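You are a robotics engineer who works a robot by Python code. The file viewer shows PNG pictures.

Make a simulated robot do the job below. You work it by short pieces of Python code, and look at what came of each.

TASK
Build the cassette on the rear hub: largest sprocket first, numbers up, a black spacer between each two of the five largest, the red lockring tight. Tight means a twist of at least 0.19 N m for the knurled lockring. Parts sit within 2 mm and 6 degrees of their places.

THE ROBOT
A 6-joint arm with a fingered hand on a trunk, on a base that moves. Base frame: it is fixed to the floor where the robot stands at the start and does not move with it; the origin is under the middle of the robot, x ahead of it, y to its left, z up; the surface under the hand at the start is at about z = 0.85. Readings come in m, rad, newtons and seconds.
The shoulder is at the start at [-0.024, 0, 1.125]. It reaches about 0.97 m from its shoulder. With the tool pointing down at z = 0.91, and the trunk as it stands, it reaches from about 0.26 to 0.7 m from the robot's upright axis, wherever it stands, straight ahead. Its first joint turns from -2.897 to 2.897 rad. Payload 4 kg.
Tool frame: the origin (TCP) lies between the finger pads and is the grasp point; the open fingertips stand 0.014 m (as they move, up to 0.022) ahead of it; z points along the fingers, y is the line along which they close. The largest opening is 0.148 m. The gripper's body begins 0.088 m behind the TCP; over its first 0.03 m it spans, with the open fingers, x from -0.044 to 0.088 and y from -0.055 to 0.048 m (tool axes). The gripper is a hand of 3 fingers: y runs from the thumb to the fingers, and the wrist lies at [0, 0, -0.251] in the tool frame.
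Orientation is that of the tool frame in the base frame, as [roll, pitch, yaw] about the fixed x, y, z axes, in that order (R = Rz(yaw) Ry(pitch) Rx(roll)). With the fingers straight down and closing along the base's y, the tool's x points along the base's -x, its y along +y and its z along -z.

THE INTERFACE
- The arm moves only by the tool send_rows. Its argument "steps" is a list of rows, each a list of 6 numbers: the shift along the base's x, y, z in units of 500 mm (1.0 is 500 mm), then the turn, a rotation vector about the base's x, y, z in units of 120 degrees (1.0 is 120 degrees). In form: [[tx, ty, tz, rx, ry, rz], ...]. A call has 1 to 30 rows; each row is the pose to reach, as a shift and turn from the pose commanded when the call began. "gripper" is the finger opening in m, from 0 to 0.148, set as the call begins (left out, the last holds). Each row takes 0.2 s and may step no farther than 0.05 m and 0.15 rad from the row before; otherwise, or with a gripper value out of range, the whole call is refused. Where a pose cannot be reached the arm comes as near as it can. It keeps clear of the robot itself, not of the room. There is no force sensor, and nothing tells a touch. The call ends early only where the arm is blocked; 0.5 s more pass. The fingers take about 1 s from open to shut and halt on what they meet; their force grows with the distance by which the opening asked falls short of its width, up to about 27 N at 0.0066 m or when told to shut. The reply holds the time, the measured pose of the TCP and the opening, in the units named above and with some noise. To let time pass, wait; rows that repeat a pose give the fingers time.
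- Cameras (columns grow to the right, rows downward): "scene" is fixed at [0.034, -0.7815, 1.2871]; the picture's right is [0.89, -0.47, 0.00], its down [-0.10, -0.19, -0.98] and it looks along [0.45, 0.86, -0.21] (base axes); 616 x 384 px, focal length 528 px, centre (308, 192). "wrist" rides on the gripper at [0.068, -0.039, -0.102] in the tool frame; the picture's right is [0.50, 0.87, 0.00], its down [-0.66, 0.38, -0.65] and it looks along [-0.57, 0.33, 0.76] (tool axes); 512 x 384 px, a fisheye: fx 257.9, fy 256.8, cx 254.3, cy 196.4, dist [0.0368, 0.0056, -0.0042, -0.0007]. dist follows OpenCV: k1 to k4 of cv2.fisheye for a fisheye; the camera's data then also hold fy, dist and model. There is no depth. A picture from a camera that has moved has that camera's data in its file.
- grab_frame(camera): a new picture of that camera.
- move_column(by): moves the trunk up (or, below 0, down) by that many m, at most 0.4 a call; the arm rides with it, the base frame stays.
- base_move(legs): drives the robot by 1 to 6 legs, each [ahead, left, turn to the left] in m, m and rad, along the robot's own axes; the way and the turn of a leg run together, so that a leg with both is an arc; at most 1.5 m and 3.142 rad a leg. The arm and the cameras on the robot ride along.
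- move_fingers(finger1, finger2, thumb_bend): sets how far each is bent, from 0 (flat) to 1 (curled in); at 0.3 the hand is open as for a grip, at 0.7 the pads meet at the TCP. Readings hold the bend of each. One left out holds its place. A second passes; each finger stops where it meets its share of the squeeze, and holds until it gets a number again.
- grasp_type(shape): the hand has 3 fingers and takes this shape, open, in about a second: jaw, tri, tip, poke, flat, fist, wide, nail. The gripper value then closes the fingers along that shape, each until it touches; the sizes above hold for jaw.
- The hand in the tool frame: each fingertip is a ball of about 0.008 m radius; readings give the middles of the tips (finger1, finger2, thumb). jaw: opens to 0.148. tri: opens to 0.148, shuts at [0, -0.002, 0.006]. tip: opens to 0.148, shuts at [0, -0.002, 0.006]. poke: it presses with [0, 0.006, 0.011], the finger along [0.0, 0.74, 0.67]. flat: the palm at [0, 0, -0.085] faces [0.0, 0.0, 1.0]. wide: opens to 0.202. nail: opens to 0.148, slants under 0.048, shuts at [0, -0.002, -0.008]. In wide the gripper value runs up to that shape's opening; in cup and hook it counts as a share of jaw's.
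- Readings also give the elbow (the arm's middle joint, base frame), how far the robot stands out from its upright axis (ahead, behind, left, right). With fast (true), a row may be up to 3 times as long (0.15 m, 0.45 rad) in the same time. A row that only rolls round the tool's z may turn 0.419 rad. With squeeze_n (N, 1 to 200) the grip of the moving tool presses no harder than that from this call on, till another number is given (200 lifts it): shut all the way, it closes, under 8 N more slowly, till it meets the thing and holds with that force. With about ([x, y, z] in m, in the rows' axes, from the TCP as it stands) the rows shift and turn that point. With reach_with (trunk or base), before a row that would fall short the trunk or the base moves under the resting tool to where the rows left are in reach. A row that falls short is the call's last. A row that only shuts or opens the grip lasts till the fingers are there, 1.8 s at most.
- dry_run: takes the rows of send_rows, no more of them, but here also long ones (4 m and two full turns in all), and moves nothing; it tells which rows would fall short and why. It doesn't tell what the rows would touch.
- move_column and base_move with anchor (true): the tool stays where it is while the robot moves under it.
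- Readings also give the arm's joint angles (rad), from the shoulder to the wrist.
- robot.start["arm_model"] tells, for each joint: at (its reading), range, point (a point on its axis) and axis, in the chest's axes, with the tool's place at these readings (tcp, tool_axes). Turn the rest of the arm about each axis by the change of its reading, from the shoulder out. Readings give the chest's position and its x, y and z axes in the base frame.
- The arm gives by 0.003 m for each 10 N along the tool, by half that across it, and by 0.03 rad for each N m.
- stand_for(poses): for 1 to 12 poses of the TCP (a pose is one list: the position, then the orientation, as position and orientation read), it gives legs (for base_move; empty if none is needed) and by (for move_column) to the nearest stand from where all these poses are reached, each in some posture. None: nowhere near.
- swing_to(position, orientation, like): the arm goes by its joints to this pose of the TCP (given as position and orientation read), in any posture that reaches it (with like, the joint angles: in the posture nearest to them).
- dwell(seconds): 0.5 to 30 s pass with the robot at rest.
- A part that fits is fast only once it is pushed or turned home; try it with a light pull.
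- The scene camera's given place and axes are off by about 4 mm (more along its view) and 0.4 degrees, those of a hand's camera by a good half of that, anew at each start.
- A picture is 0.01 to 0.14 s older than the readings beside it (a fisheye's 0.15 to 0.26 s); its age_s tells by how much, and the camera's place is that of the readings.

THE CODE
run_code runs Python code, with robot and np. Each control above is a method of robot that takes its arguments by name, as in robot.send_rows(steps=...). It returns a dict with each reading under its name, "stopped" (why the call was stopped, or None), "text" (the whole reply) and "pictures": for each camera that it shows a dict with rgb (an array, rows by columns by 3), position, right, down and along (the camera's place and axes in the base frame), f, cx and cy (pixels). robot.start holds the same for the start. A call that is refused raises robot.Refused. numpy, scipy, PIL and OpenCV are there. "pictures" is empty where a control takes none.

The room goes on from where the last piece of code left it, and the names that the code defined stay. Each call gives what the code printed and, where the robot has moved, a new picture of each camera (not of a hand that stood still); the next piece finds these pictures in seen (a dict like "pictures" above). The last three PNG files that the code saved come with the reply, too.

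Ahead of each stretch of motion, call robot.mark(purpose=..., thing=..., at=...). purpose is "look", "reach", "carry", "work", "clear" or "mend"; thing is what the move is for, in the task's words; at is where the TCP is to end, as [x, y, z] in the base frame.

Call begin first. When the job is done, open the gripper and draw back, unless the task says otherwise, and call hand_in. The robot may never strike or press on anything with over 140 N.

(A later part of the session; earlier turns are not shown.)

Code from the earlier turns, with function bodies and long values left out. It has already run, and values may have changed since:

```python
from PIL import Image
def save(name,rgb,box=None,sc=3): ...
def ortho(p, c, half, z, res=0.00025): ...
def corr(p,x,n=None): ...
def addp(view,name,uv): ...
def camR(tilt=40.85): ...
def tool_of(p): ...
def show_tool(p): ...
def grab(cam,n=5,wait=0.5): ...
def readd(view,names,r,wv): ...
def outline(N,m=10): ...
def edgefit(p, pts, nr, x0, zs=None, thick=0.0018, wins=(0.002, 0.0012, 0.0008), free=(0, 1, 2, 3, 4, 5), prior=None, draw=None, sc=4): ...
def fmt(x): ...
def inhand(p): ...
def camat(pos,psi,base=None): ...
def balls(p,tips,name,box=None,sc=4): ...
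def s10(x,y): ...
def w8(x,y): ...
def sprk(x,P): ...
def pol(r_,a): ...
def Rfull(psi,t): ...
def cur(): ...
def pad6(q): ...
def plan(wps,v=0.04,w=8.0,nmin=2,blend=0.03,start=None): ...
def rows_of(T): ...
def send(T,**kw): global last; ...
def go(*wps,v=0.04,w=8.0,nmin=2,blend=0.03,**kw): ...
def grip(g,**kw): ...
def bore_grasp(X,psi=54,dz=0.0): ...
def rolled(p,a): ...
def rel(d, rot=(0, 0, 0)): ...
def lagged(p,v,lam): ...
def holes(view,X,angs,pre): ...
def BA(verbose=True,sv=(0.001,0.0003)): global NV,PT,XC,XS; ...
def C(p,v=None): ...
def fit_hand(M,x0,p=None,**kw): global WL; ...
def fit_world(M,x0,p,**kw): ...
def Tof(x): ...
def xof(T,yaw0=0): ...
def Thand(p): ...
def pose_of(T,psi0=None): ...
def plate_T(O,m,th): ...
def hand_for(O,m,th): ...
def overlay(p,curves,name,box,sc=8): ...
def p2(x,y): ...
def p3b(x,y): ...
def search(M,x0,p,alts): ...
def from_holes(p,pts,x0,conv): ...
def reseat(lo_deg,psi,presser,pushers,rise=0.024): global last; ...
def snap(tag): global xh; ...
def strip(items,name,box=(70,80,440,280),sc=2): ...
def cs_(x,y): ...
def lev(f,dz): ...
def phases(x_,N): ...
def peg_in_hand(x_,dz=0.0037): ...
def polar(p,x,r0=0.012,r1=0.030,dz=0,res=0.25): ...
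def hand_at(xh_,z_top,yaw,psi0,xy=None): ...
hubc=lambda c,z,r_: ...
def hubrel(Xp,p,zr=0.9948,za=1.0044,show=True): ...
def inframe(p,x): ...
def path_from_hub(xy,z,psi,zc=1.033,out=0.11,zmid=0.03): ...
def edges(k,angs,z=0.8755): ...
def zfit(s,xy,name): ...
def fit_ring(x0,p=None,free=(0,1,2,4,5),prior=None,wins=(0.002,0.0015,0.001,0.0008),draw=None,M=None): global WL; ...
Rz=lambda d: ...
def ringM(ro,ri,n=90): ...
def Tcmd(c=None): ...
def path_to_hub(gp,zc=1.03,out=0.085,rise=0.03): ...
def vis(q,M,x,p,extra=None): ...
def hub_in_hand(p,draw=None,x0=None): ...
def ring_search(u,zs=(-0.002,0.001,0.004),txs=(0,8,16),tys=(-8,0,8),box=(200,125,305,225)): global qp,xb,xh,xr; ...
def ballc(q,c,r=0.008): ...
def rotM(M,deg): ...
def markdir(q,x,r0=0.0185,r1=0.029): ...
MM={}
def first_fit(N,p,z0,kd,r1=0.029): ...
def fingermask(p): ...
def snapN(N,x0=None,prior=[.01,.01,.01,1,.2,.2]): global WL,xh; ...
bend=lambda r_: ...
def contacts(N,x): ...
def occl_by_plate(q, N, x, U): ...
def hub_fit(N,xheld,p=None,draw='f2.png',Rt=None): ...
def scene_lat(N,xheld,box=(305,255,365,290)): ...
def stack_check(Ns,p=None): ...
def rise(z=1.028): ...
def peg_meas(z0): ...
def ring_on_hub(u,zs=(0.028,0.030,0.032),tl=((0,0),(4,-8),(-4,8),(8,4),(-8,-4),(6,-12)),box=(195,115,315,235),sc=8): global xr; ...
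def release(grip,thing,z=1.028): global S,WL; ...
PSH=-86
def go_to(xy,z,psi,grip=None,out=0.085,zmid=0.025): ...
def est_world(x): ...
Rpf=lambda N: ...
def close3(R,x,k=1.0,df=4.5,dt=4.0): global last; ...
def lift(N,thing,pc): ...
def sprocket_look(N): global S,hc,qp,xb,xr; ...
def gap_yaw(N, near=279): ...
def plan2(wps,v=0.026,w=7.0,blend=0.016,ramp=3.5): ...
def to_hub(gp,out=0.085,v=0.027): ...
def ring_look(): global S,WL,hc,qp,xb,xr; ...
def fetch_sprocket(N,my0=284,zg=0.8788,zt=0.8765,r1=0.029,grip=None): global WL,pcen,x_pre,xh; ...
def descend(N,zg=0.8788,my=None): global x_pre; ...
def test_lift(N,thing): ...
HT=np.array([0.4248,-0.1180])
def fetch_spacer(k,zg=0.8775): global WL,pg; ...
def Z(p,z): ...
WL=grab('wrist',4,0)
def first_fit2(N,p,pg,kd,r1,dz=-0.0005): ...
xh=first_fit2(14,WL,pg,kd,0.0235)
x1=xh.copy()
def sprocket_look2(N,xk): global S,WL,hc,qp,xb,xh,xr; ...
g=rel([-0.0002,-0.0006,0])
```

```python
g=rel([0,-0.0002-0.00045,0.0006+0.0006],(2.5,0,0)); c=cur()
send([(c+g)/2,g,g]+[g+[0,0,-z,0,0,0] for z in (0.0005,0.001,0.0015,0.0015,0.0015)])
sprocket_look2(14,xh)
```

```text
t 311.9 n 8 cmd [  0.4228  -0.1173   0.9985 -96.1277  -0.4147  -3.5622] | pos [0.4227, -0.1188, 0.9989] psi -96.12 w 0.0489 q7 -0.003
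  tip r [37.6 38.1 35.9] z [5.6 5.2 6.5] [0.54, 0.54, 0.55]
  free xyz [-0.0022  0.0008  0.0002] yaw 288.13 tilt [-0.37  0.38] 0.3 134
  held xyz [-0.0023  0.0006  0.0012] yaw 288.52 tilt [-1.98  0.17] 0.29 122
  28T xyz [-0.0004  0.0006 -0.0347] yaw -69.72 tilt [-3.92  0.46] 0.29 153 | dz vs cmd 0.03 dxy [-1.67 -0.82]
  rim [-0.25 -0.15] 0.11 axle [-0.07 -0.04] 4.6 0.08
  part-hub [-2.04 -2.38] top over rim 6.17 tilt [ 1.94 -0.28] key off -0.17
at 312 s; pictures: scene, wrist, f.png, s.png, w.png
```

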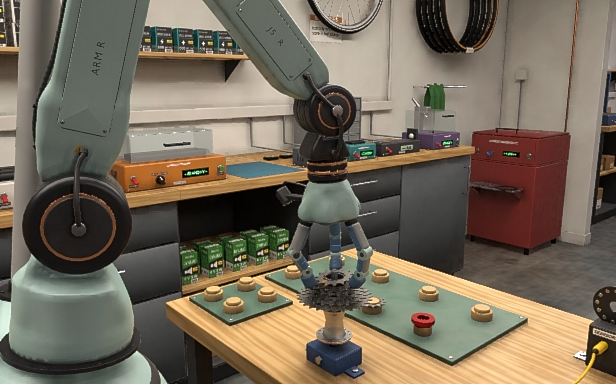

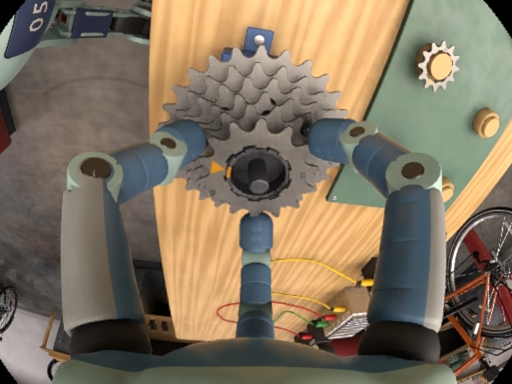

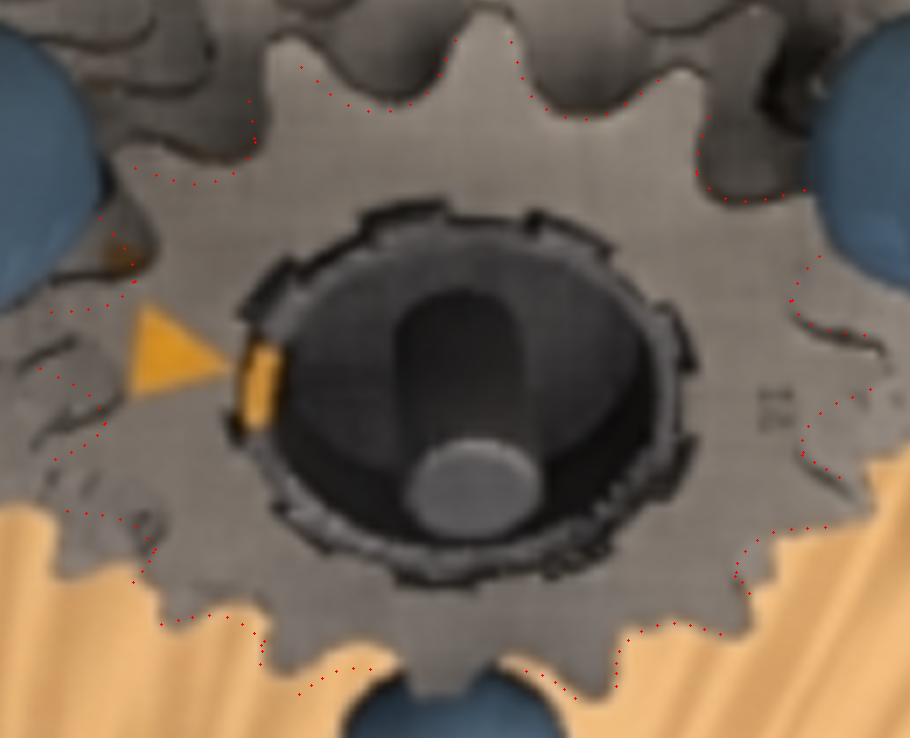

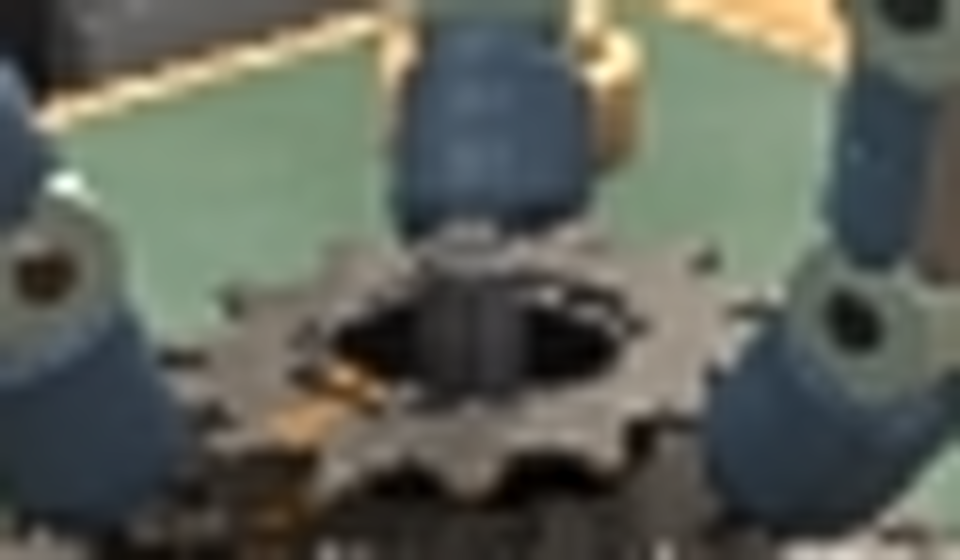

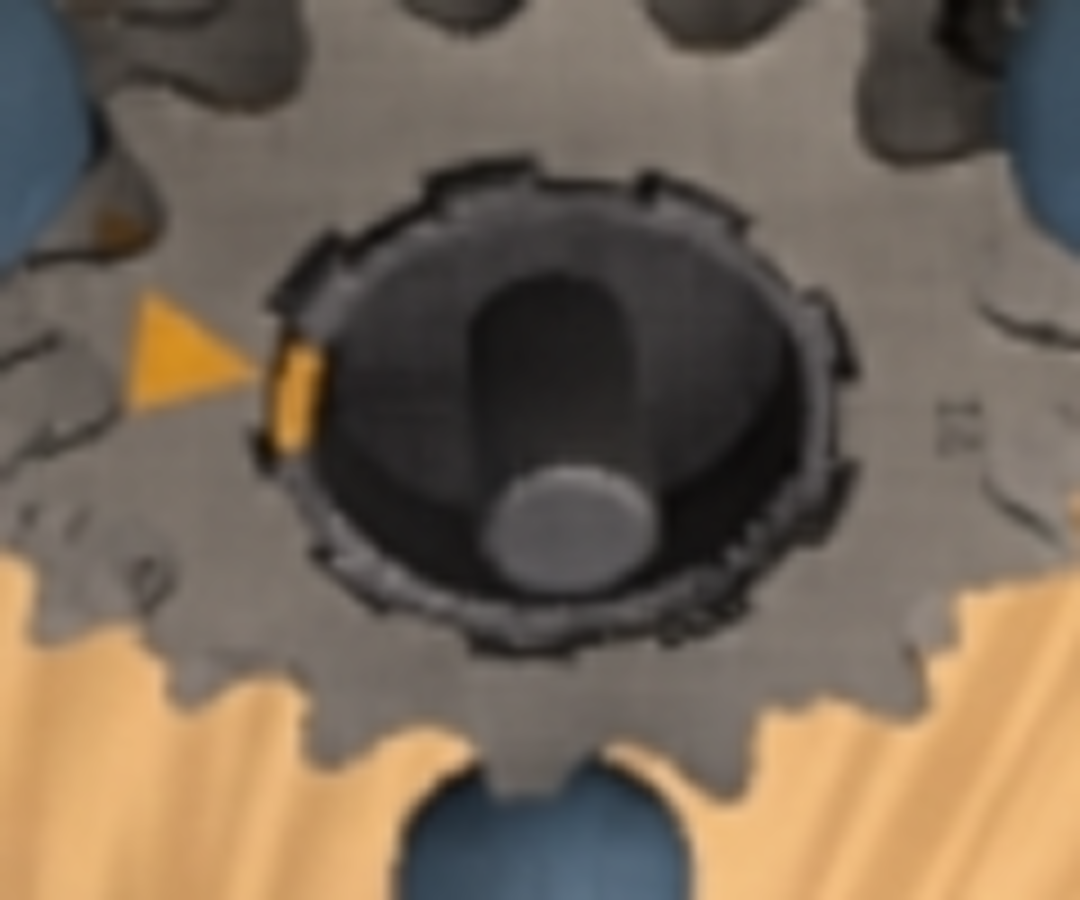

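```python
def multi(N,x0,zs=(-0.002,-0.004,-0.006),ts=((0,0),(4,0),(8,0),(-4,0),(0,4),(0,-4))):
    q=inhand(WL); res=[]
    for z in zs:
        for t in ts:
            x=np.array(x0,float); x[2]=z; x[4:]=np.radians(t)
            res.append(edgefit(q,*vis(q,MM[N],x,WL),x,wins=(0.002,0.0012,0.0008),prior=[.01,.01,.01,1,.2,.2]))
    res.sort(key=lambda r:r[1]); print([ (fmt(r[0]),round(r[1],2)) for r in res[:3]])
    edgefit(q,*vis(q,MM[N],res[0][0],WL),res[0][0],wins=(0.0006,),draw='f.png',sc=7)
    return res[0][0]
xh=multi(14,x1); contacts(14,xh); xb,qp,xr,hc=hub_fit(14,xh,draw=None)
```

```text
[('xyz [-0.0004  0.0021 -0.0037] yaw 288.44 tilt [3.52 1.34]', np.float64(0.25)), ('xyz [-0.0004  0.002  -0.0036] yaw 288.31 tilt [3.37 0.97]', np.float64(0.25)), ('xyz [-0.0004  0.0021 -0.0038] yaw 288.32 tilt [3.3  1.12]', np.float64(0.25))]
  r-Rp [7.6 8.9 9.5] depth [ 1.9  0.  -1.3] off gap [ 0.37 -0.43 -0.05]
  28T xyz [-0.0004  0.0006 -0.0347] yaw -69.74 tilt [-3.91  0.4 ] 0.3 163 | dz vs cmd 0.05 dxy [-1.66 -0.83]
  rim [-0.25 -0.14] 0.11 axle [-0.05 -0.03] 4.59 0.08
  part-hub [-0.07 -0.55] top over rim 1.39 tilt [7.43 0.95] key off -0.16
at 312 s; pictures: f.png
```

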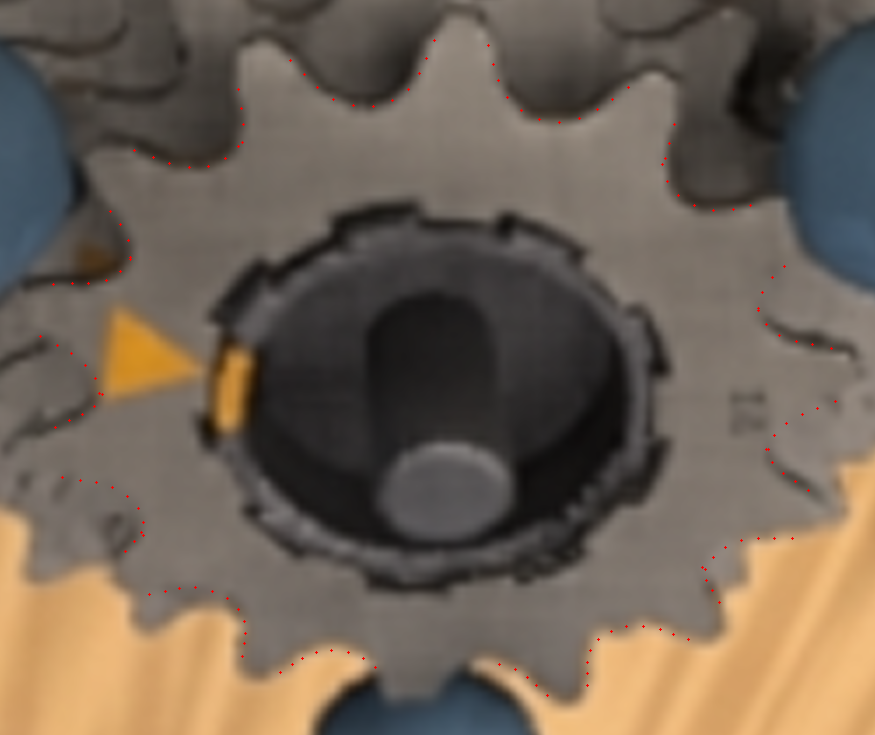

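```python
g=rel([0,0.00055,-0.0016],(-3.0,0,0)); c=cur()
send([c+(g-c)*f for f in (0.25,0.5,0.75,1,1,1)])
WL=grab('wrist',4,0)
xh=multi(14,x1); contacts(14,xh); xb,qp,xr,hc=hub_fit(14,xh,draw=None); S=scene_lat(14,xh)
```

```text
t 313.2 n 6 cmd [  0.4234  -0.1174   0.9969 -96.1285  -0.0945  -0.5794] | pos [0.4242, -0.1179, 0.9974] psi -96.06 w 0.0474 q7 -0.012
  tip r [36.5 35.5 36.2] z [6.2 4.8 4.9] [0.55, 0.55, 0.54]
[('xyz [-0.0001  0.0019 -0.0037] yaw 288.16 tilt [ 1.9 -3. ]', np.float64(0.19)), ('xyz [-0.      0.0018 -0.0035] yaw 288.00 tilt [ 2.38 -3.54]', np.float64(0.21)), ('xyz [-0.0001  0.0019 -0.0035] yaw 288.18 tilt [ 2.55 -3.15]', np.float64(0.21))]
  r-Rp [7.  6.  9.6] depth [-0.4  1.4 -1.9] off gap [ 0.38 -0.4  -0.04]
  28T xyz [ 0.      0.0016 -0.0325] yaw -69.61 tilt [-0.96  0.63] 0.34 177 | dz vs cmd 0.53 dxy [-1.24 -1.05]
  rim [-0.3   0.12] 0.12 axle [-0.35  0.03] 4.58 0.07
  part-hub [-0.07 -0.23] top over rim -0.83 tilt [ 2.86 -3.63] key off -0.65
at 313 s; pictures: scene, wrist, f.png, s.png
```

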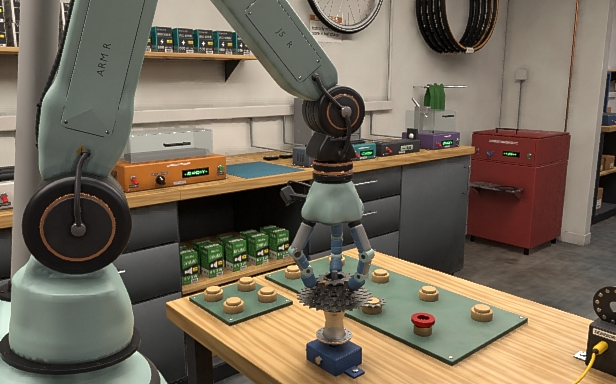

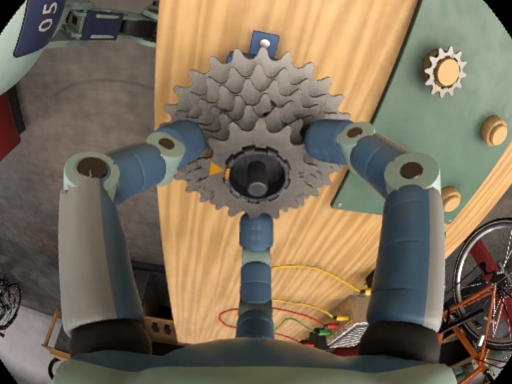

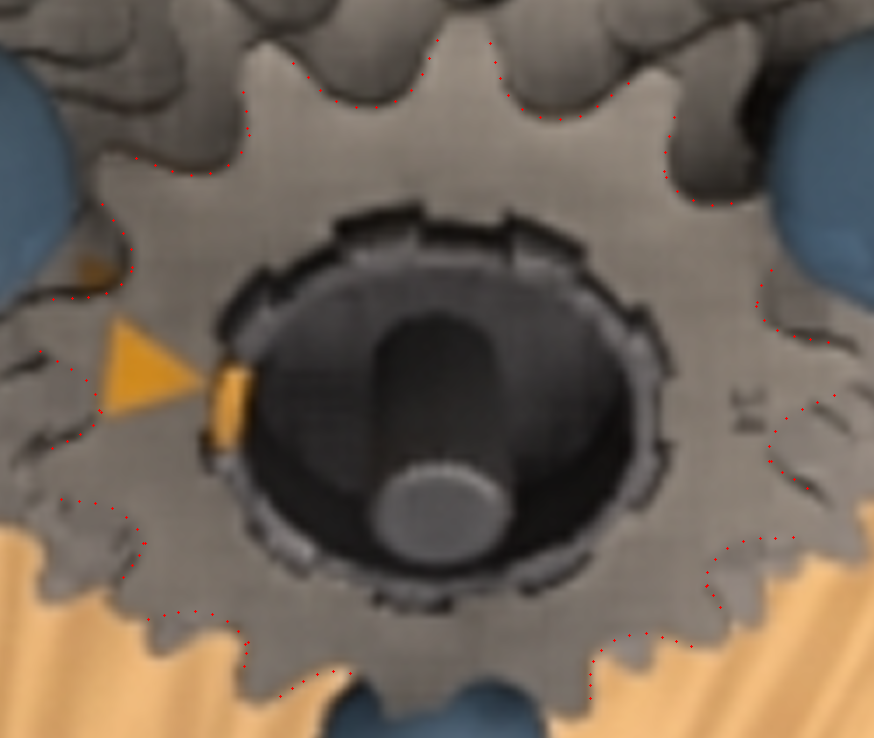

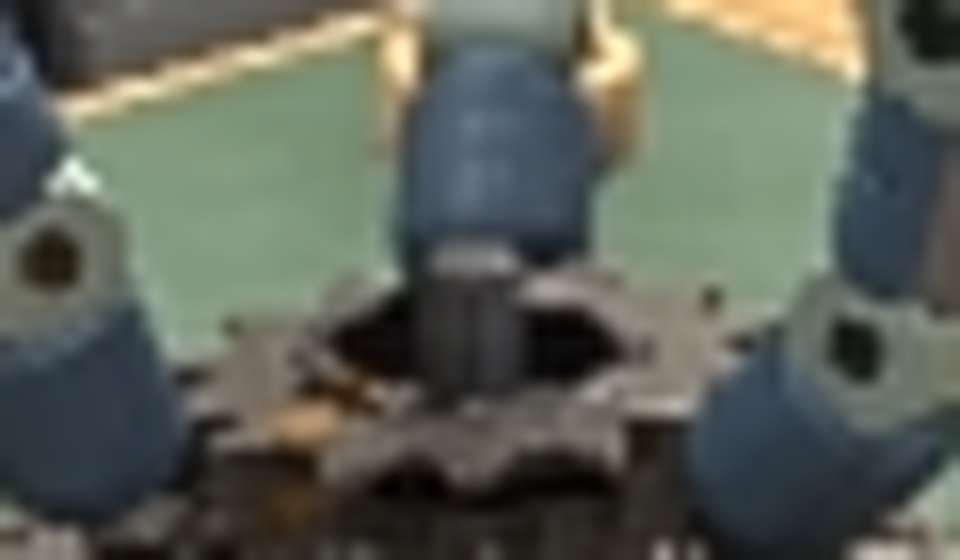

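```python
release(0.068,'14T sprocket')
xb,qp=stack_check([(18,0.0143),(16,0.019),(14,0.024)])
```

```text
t 315.1 n 5 cmd [  0.4262  -0.1189   1.028  -96.1285   0.       0.    ] | pos [0.4278, -0.118, 1.0278] psi -96.18 w 0.0689 q7 -0.003
  tip r [42.8 42.3 42.2] z [4.8 6.2 6.7] [0.51, 0.51, 0.51]
  28T xyz [-0.0008 -0.0016 -0.0609] yaw -69.49 tilt [0.06 0.64] 0.27 245
   18 xyz [-0.0004  0.0002  0.0153] yaw 288.33 tilt [-0.28  0.24] 0.25 176 key 192.2
   16 xyz [-0.0005  0.0001  0.0201] yaw 289.22 tilt [-0.51  0.76] 0.24 161 key 193.09
   14 xyz [0.0001 0.0002 0.0245] yaw 288.30 tilt [-0.51  0.02] 0.19 138 key 192.17
at 315 s; pictures: scene, wrist, w.png, s.png, f.png
```

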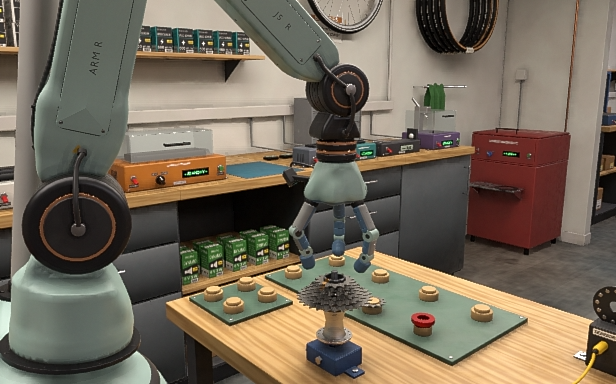

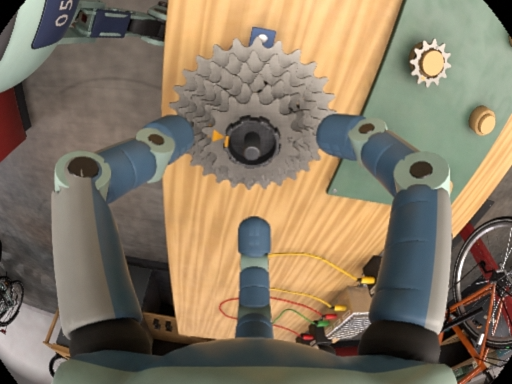

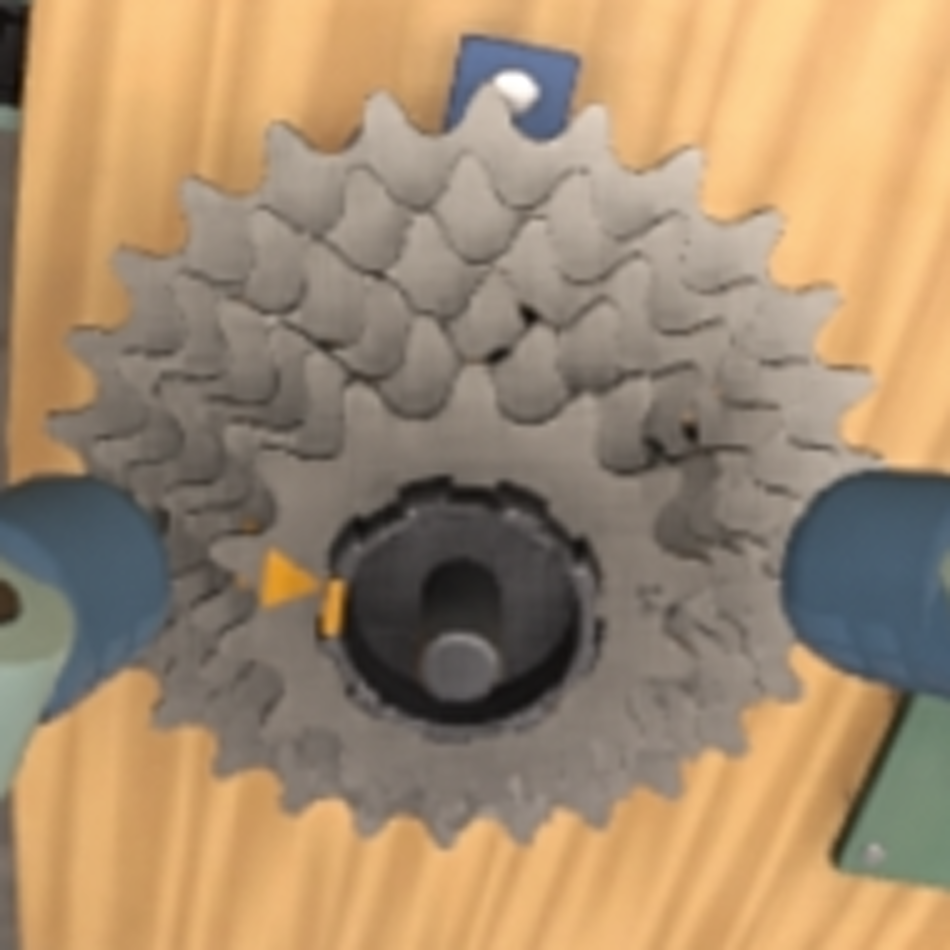

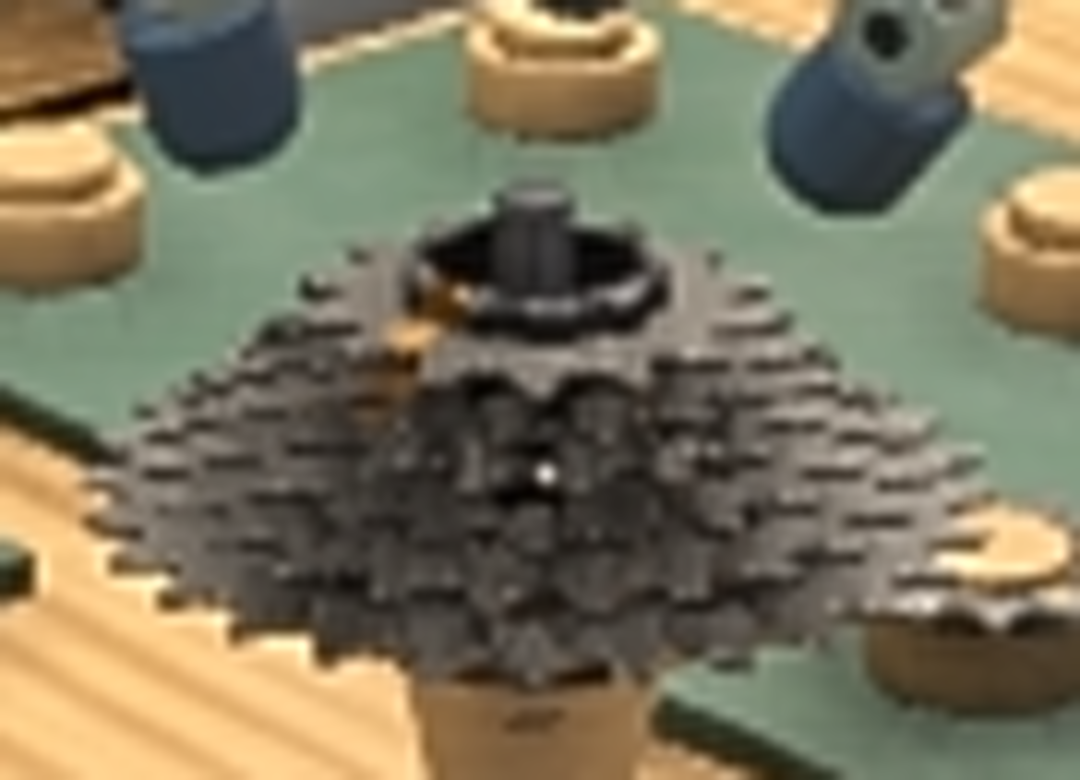

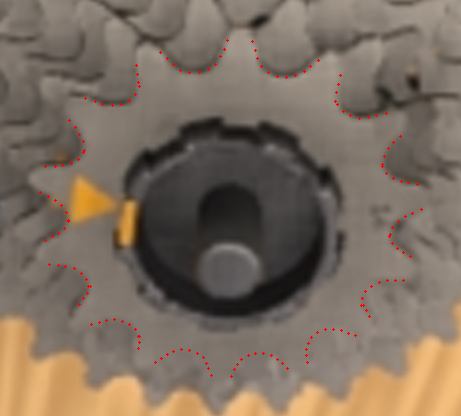

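```python
save('w.png',WL['rgb'],(395,25,470,100),12)
p=C(WL)
o=ortho(p,(0.578,-0.0024),0.035,0.8792,res=0.00008); Image.fromarray(o).save('o.png')
```

```text
at 315 s; pictures: w.png, o.png
```

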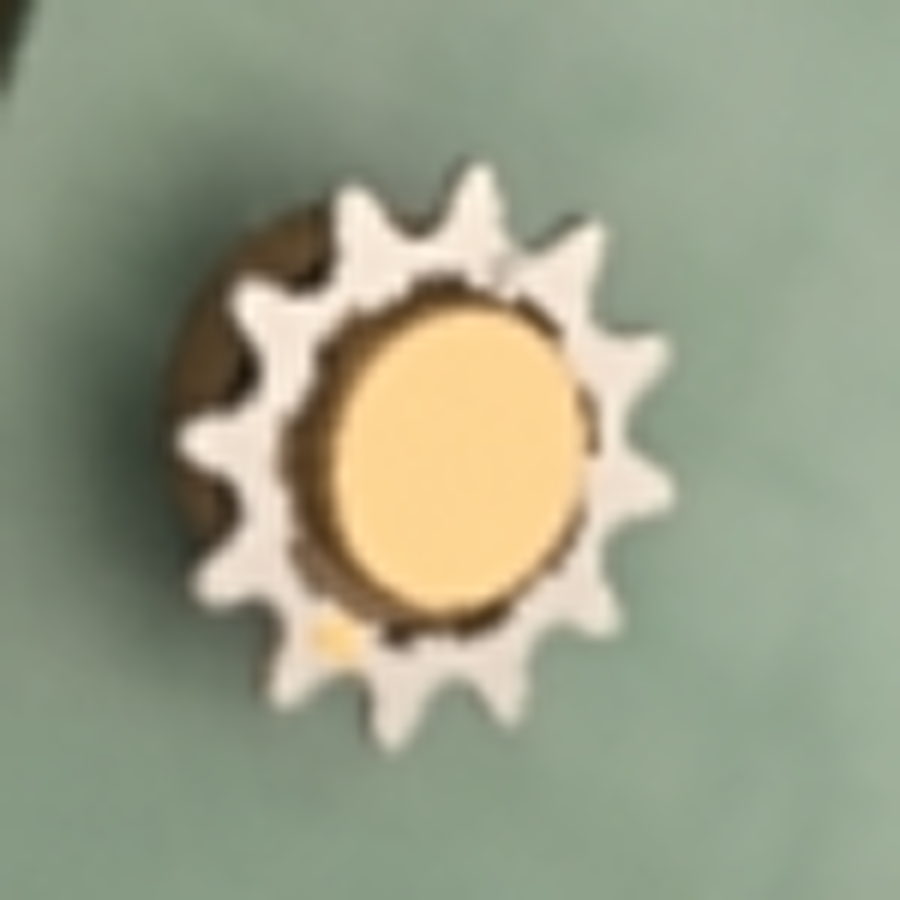

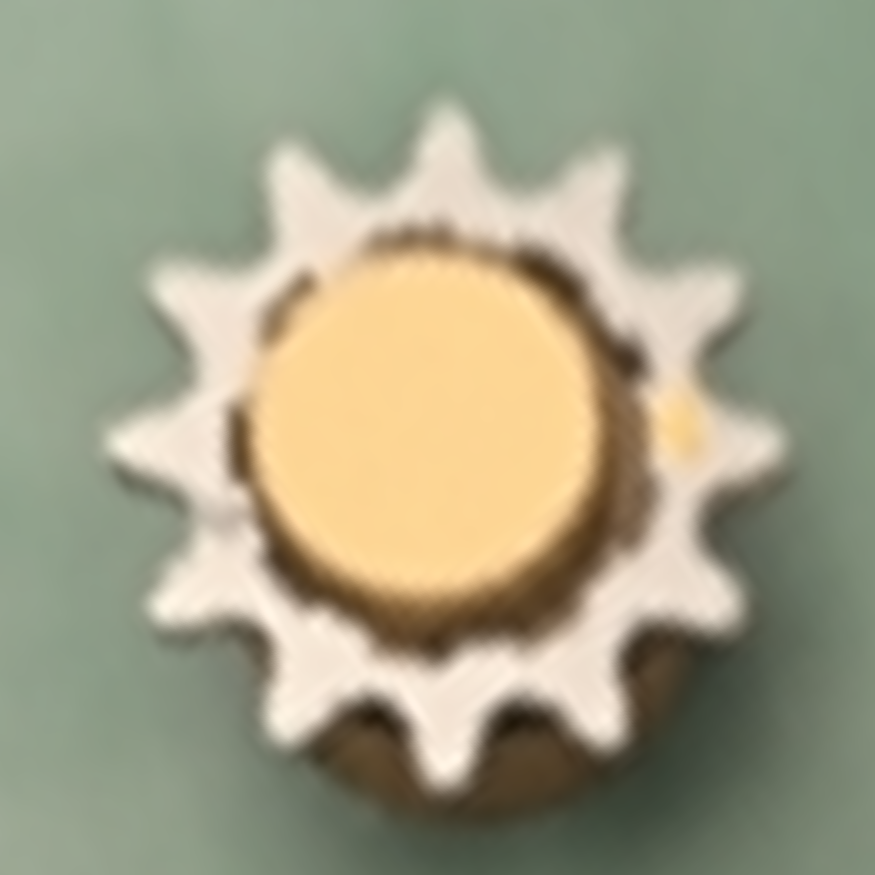

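```python
N=12; px,py,kd=0.5775,-0.003,275
robot.mark(purpose='reach',thing='12T sprocket',at=[px,py,0.883])
go_to((px,py),0.903,-15,round((2*Rpf(12)+17)/1000,4),out=0.11)
WL=grab('wrist',4,0); save('w.png',WL['rgb'],(170,80,340,230),6)
pg=peg_meas(-0.024)
xh=first_fit2(12,WL,pg,kd,0.0205); print(est_world(xh),gap_yaw(12,288))
```

```text
t 318.3 n 15 cmd [  0.5775  -0.003    0.903  -15.       0.       0.    ] | pos [0.5788, -0.0035, 0.9049] psi -14.87 w 0.0662 q7 -1.121
  tip r [41.1 40.2 40.9] z [6.4 6.5 5. ] [0.52, 0.53, 0.52]
  peg in hand [-0.95  1.15] z -24.21 13.98 0.1
12 xyz [-0.0022 -0.0009 -0.0235] yaw 288.90 tilt [-0.32  0.86] 0.16 132 mark world 273.9 phase 19.26
[ 0.5761458  -0.00370012  0.88016711] 289.2595311859308
at 318 s; pictures: scene, wrist, w.png, p.png, f.png
```

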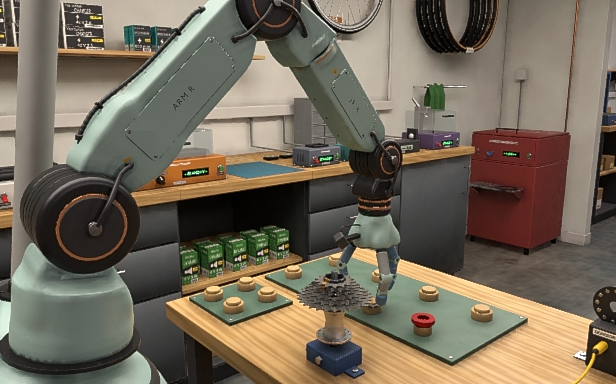

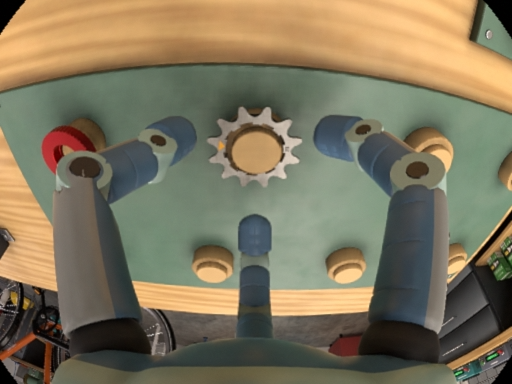

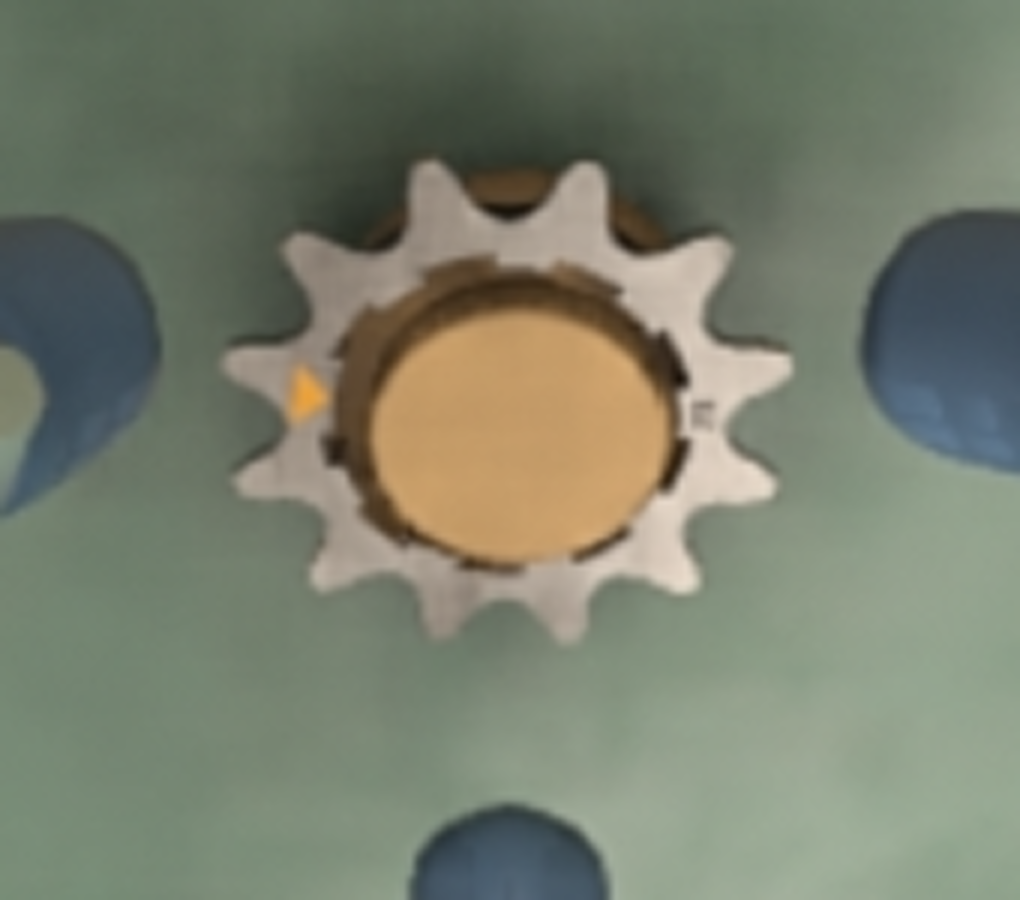

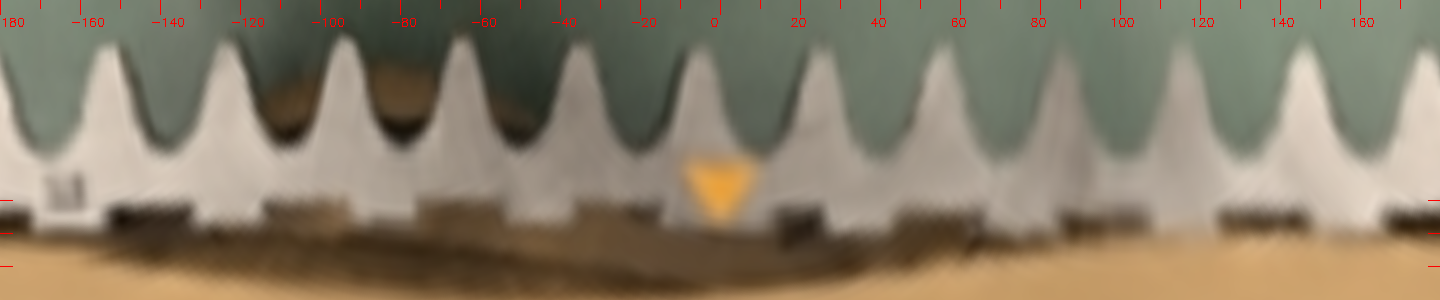

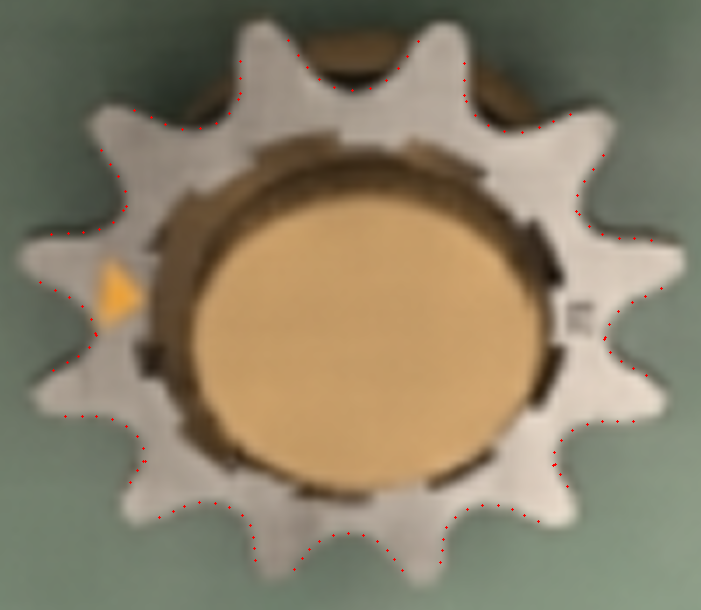

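```python
xh[0]+=0.0007
descend(12,0.8838,my=289.26)
pg=peg_meas(-0.005)
```

```text
t 319.6 n 6 cmd [  0.5768  -0.0039   0.8838 -15.3585   0.       0.    ] | pos [0.577, -0.0035, 0.8838] psi -15.45 w 0.0662 q7 -1.112
  tip r [41.1 40.2 40.9] z [6.4 6.5 5. ] [0.52, 0.53, 0.52]
  in hand xyz [-0.0005  0.0008 -0.0043] yaw 289.45 tilt [-0.52  0.72] 0.18 132
  r-Rp [15.7 15.7 17.2] depth [ 0.5 -0.2 -0.7] off gap [ 0.03 -0.06 -0.01]
  peg in hand [0.86 2.99] z -5.16 13.98 0.08
at 320 s; pictures: scene, wrist, f.png
```

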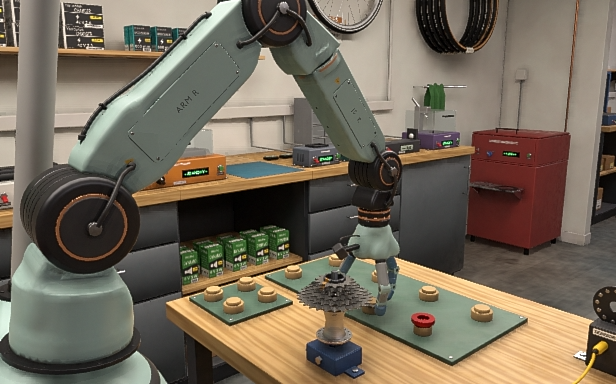

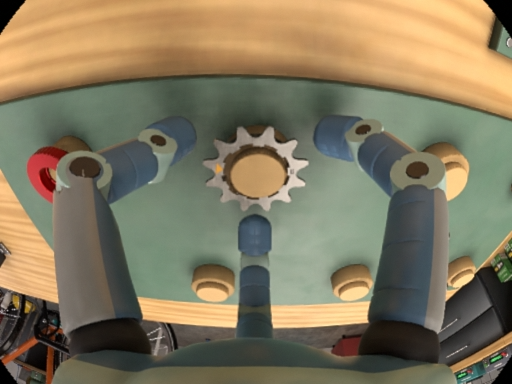

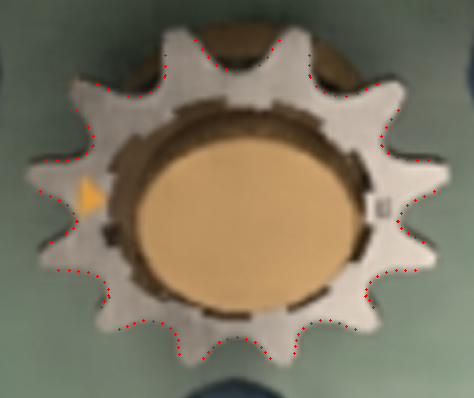

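```python
close3(Rpf(12),xh,1.0,df=6.0,dt=7.0)
snapN(12); contacts(12,xh); pg=peg_meas(-0.005)
save('w.png',WL['rgb'],(150,85,360,260),5)
```

```text
t 320.9 asked [31.4 30.5 30.7] tip r [33.  32.8 32.8] [0.56, 0.56, 0.57]
  in hand xyz [-0.0001  0.001  -0.0045] yaw 289.65 tilt [-0.23  0.94] 0.17 122
  r-Rp [7.8 8.  9.3] depth [ 0.2 -0.8 -0.3] off gap [ 0.05 -0.08 -0.01]
  peg in hand [0.8  2.96] z -5.28 13.98 0.07
at 321 s; pictures: scene, wrist, f.png, w.png
```

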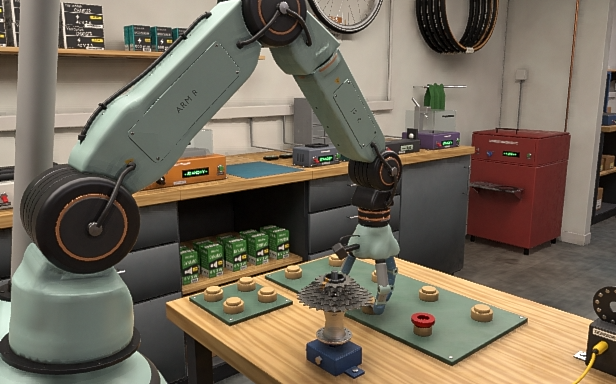

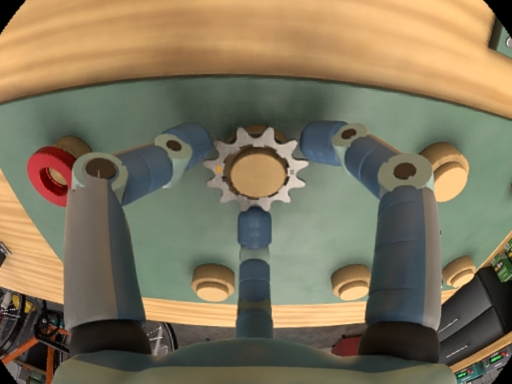

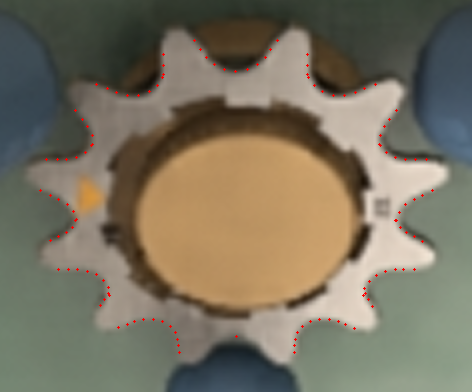

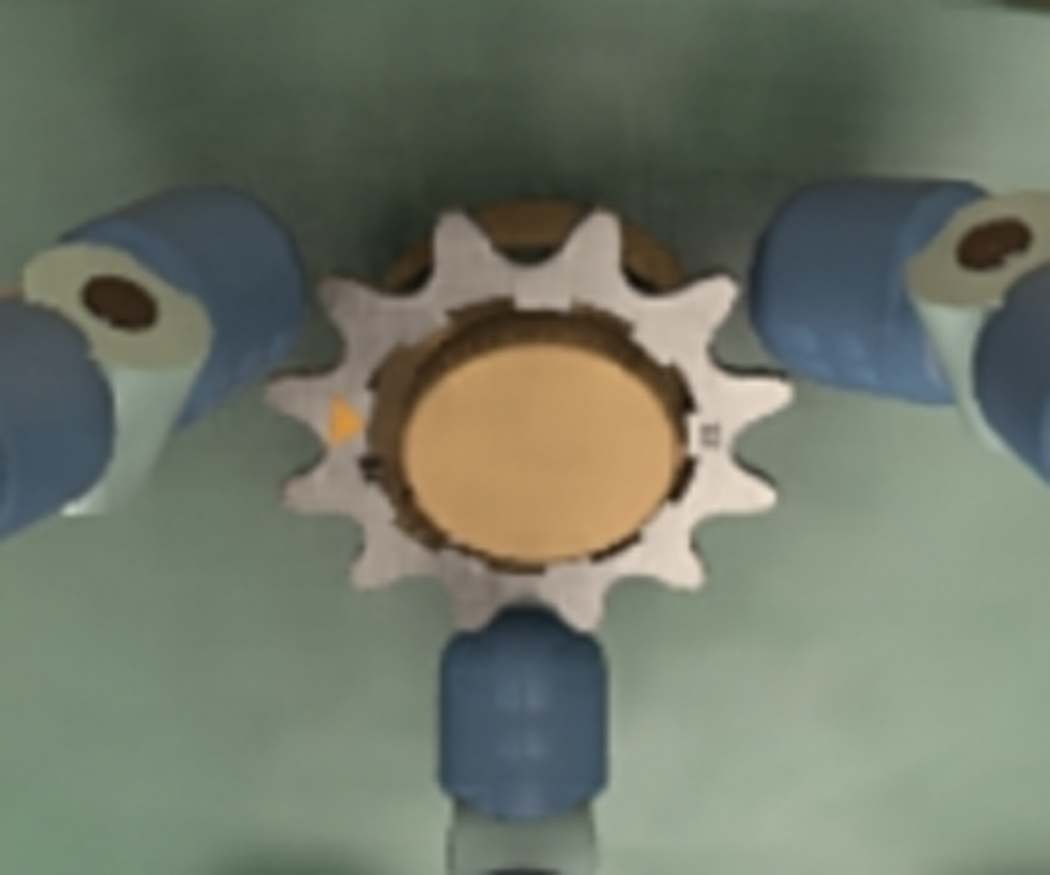

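```python
c=cur(); g=rel([0.0004,0.0007,0]); robot.mark(purpose='carry',thing='12T sprocket',at=[float(HT[0]),float(HT[1]),1.003])
send([c,g,g]+[g+[0,0,z,0,0,0] for z in (0.001,0.0022,0.0035,0.0035,0.0035)])
snapN(12); contacts(12,xh); pg=peg_meas(-0.0085)
save('w.png',WL['rgb'],(150,85,360,260),5)
```

```text
t 322.6 n 8 cmd [  0.5774  -0.0033   0.8873 -15.3585   0.       0.    ] | pos [0.5784, -0.004, 0.8871] psi -15.45 w 0.0412 q7 -1.112
  tip r [31.5 32.8 32.5] z [6.8 6.2 6.3] [0.57, 0.56, 0.58]
  in hand xyz [-0.0002  0.0011 -0.0044] yaw 289.25 tilt [0.01 0.97] 0.18 118
  r-Rp [6.3 7.9 9. ] depth [ 1.  -0.5  0.1] off gap [ 0.01 -0.05 -0.03]
  peg in hand [-0.23  2.62] z -8.53 13.98 0.1
at 323 s; pictures: scene, wrist, f.png, w.png
```

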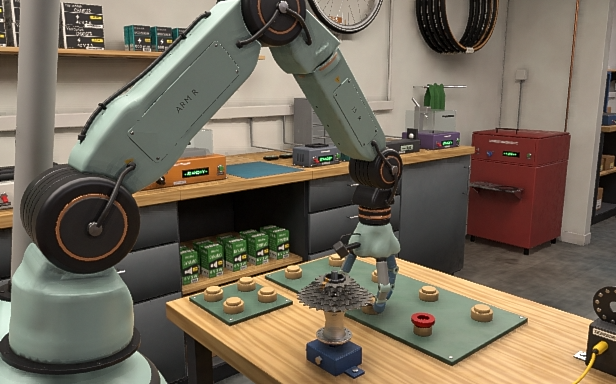

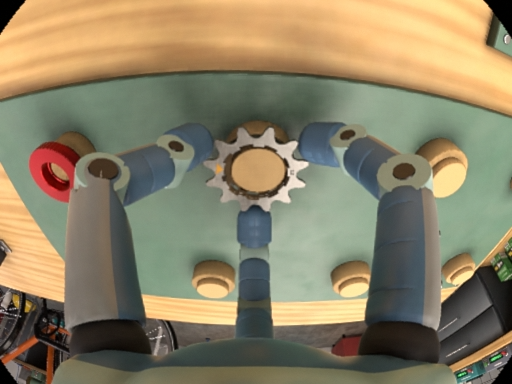

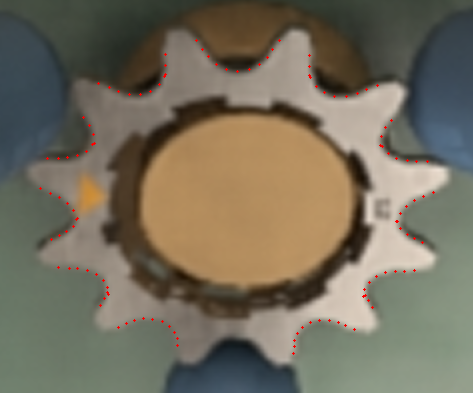

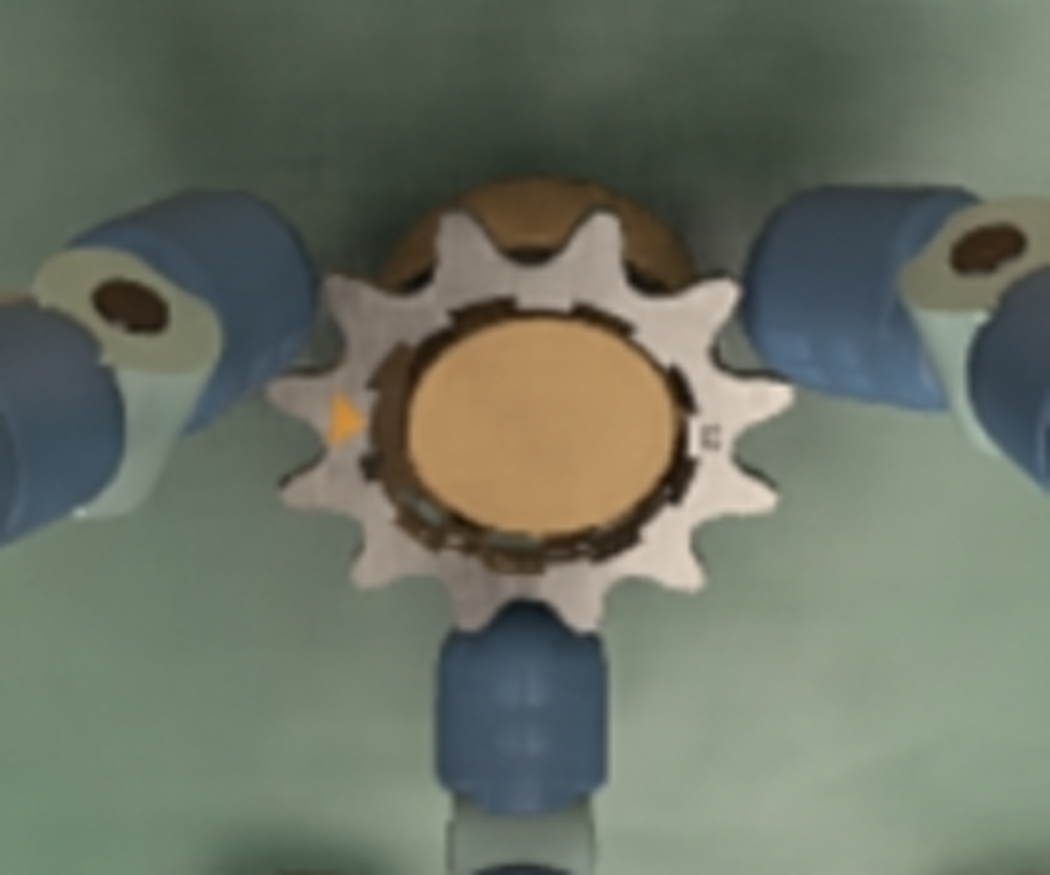

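```python
x1=xh.copy()
gp=hand_at(xh+[0,0,0,0,np.radians(0.2),np.radians(-0.55)],0.9935+0.0049+0.003,192.4,PSH,HT); print(gp)
robot.mark(purpose='carry',thing='12T sprocket',at=[float(v) for v in gp[:3]])
to_hub(gp,out=0.10,v=0.025)
sprocket_look2(12,x1)
```

```text
[  0.42373185  -0.11803099   1.00584115 -96.84989284  -0.39463962
   0.26285619]
[[  0.5774  -0.0033   0.8899 -15.3585]
 [  0.5774  -0.0033   0.8978 -15.3585]
 [  0.5768  -0.0037   0.9109 -15.8024]
 [  0.571   -0.0081   0.9253 -20.2183]
 [  0.5623  -0.0146   0.9388 -26.8264]
 [  0.4603  -0.0907   1.03   -85.2012]
 [  0.4414  -0.1048   1.03   -91.2189]
 [  0.427   -0.1156   1.0281 -95.8118]
 [  0.4237  -0.118    1.0163 -96.8499]
 [  0.4237  -0.118    1.0085 -96.8499]
 [  0.4237  -0.118    1.0058 -96.8499]]
t 326.9 n 21 cmd [  0.4237  -0.118    1.0058 -96.8499  -0.3946   0.2629] | pos [0.4252, -0.118, 1.0056] psi -96.69 w 0.0412 q7 0.014
  tip r [31.5 32.8 32.5] z [6.8 6.2 6.3] [0.57, 0.56, 0.58]
  free xyz [-0.0004  0.001  -0.004 ] yaw 289.47 tilt [0.7  0.84] 0.25 116
  held xyz [-0.0003  0.0011 -0.0043] yaw 289.41 tilt [0.57 0.87] 0.22 116
  28T xyz [-0.0007  0.001  -0.0403] yaw -68.96 tilt [-0.08  0.73] 0.34 191 | dz vs cmd 1.63 dxy [-0.99 -1.78]
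  rim [-0.6  -0.37] 0.11 axle [-0.27 -0.25] 4.58 0.05
  part-hub [0.4  0.36] top over rim 6.43 tilt [0.66 0.14] key off -0.03
at 327 s; pictures: scene, wrist, f.png, s.png, w.png
```

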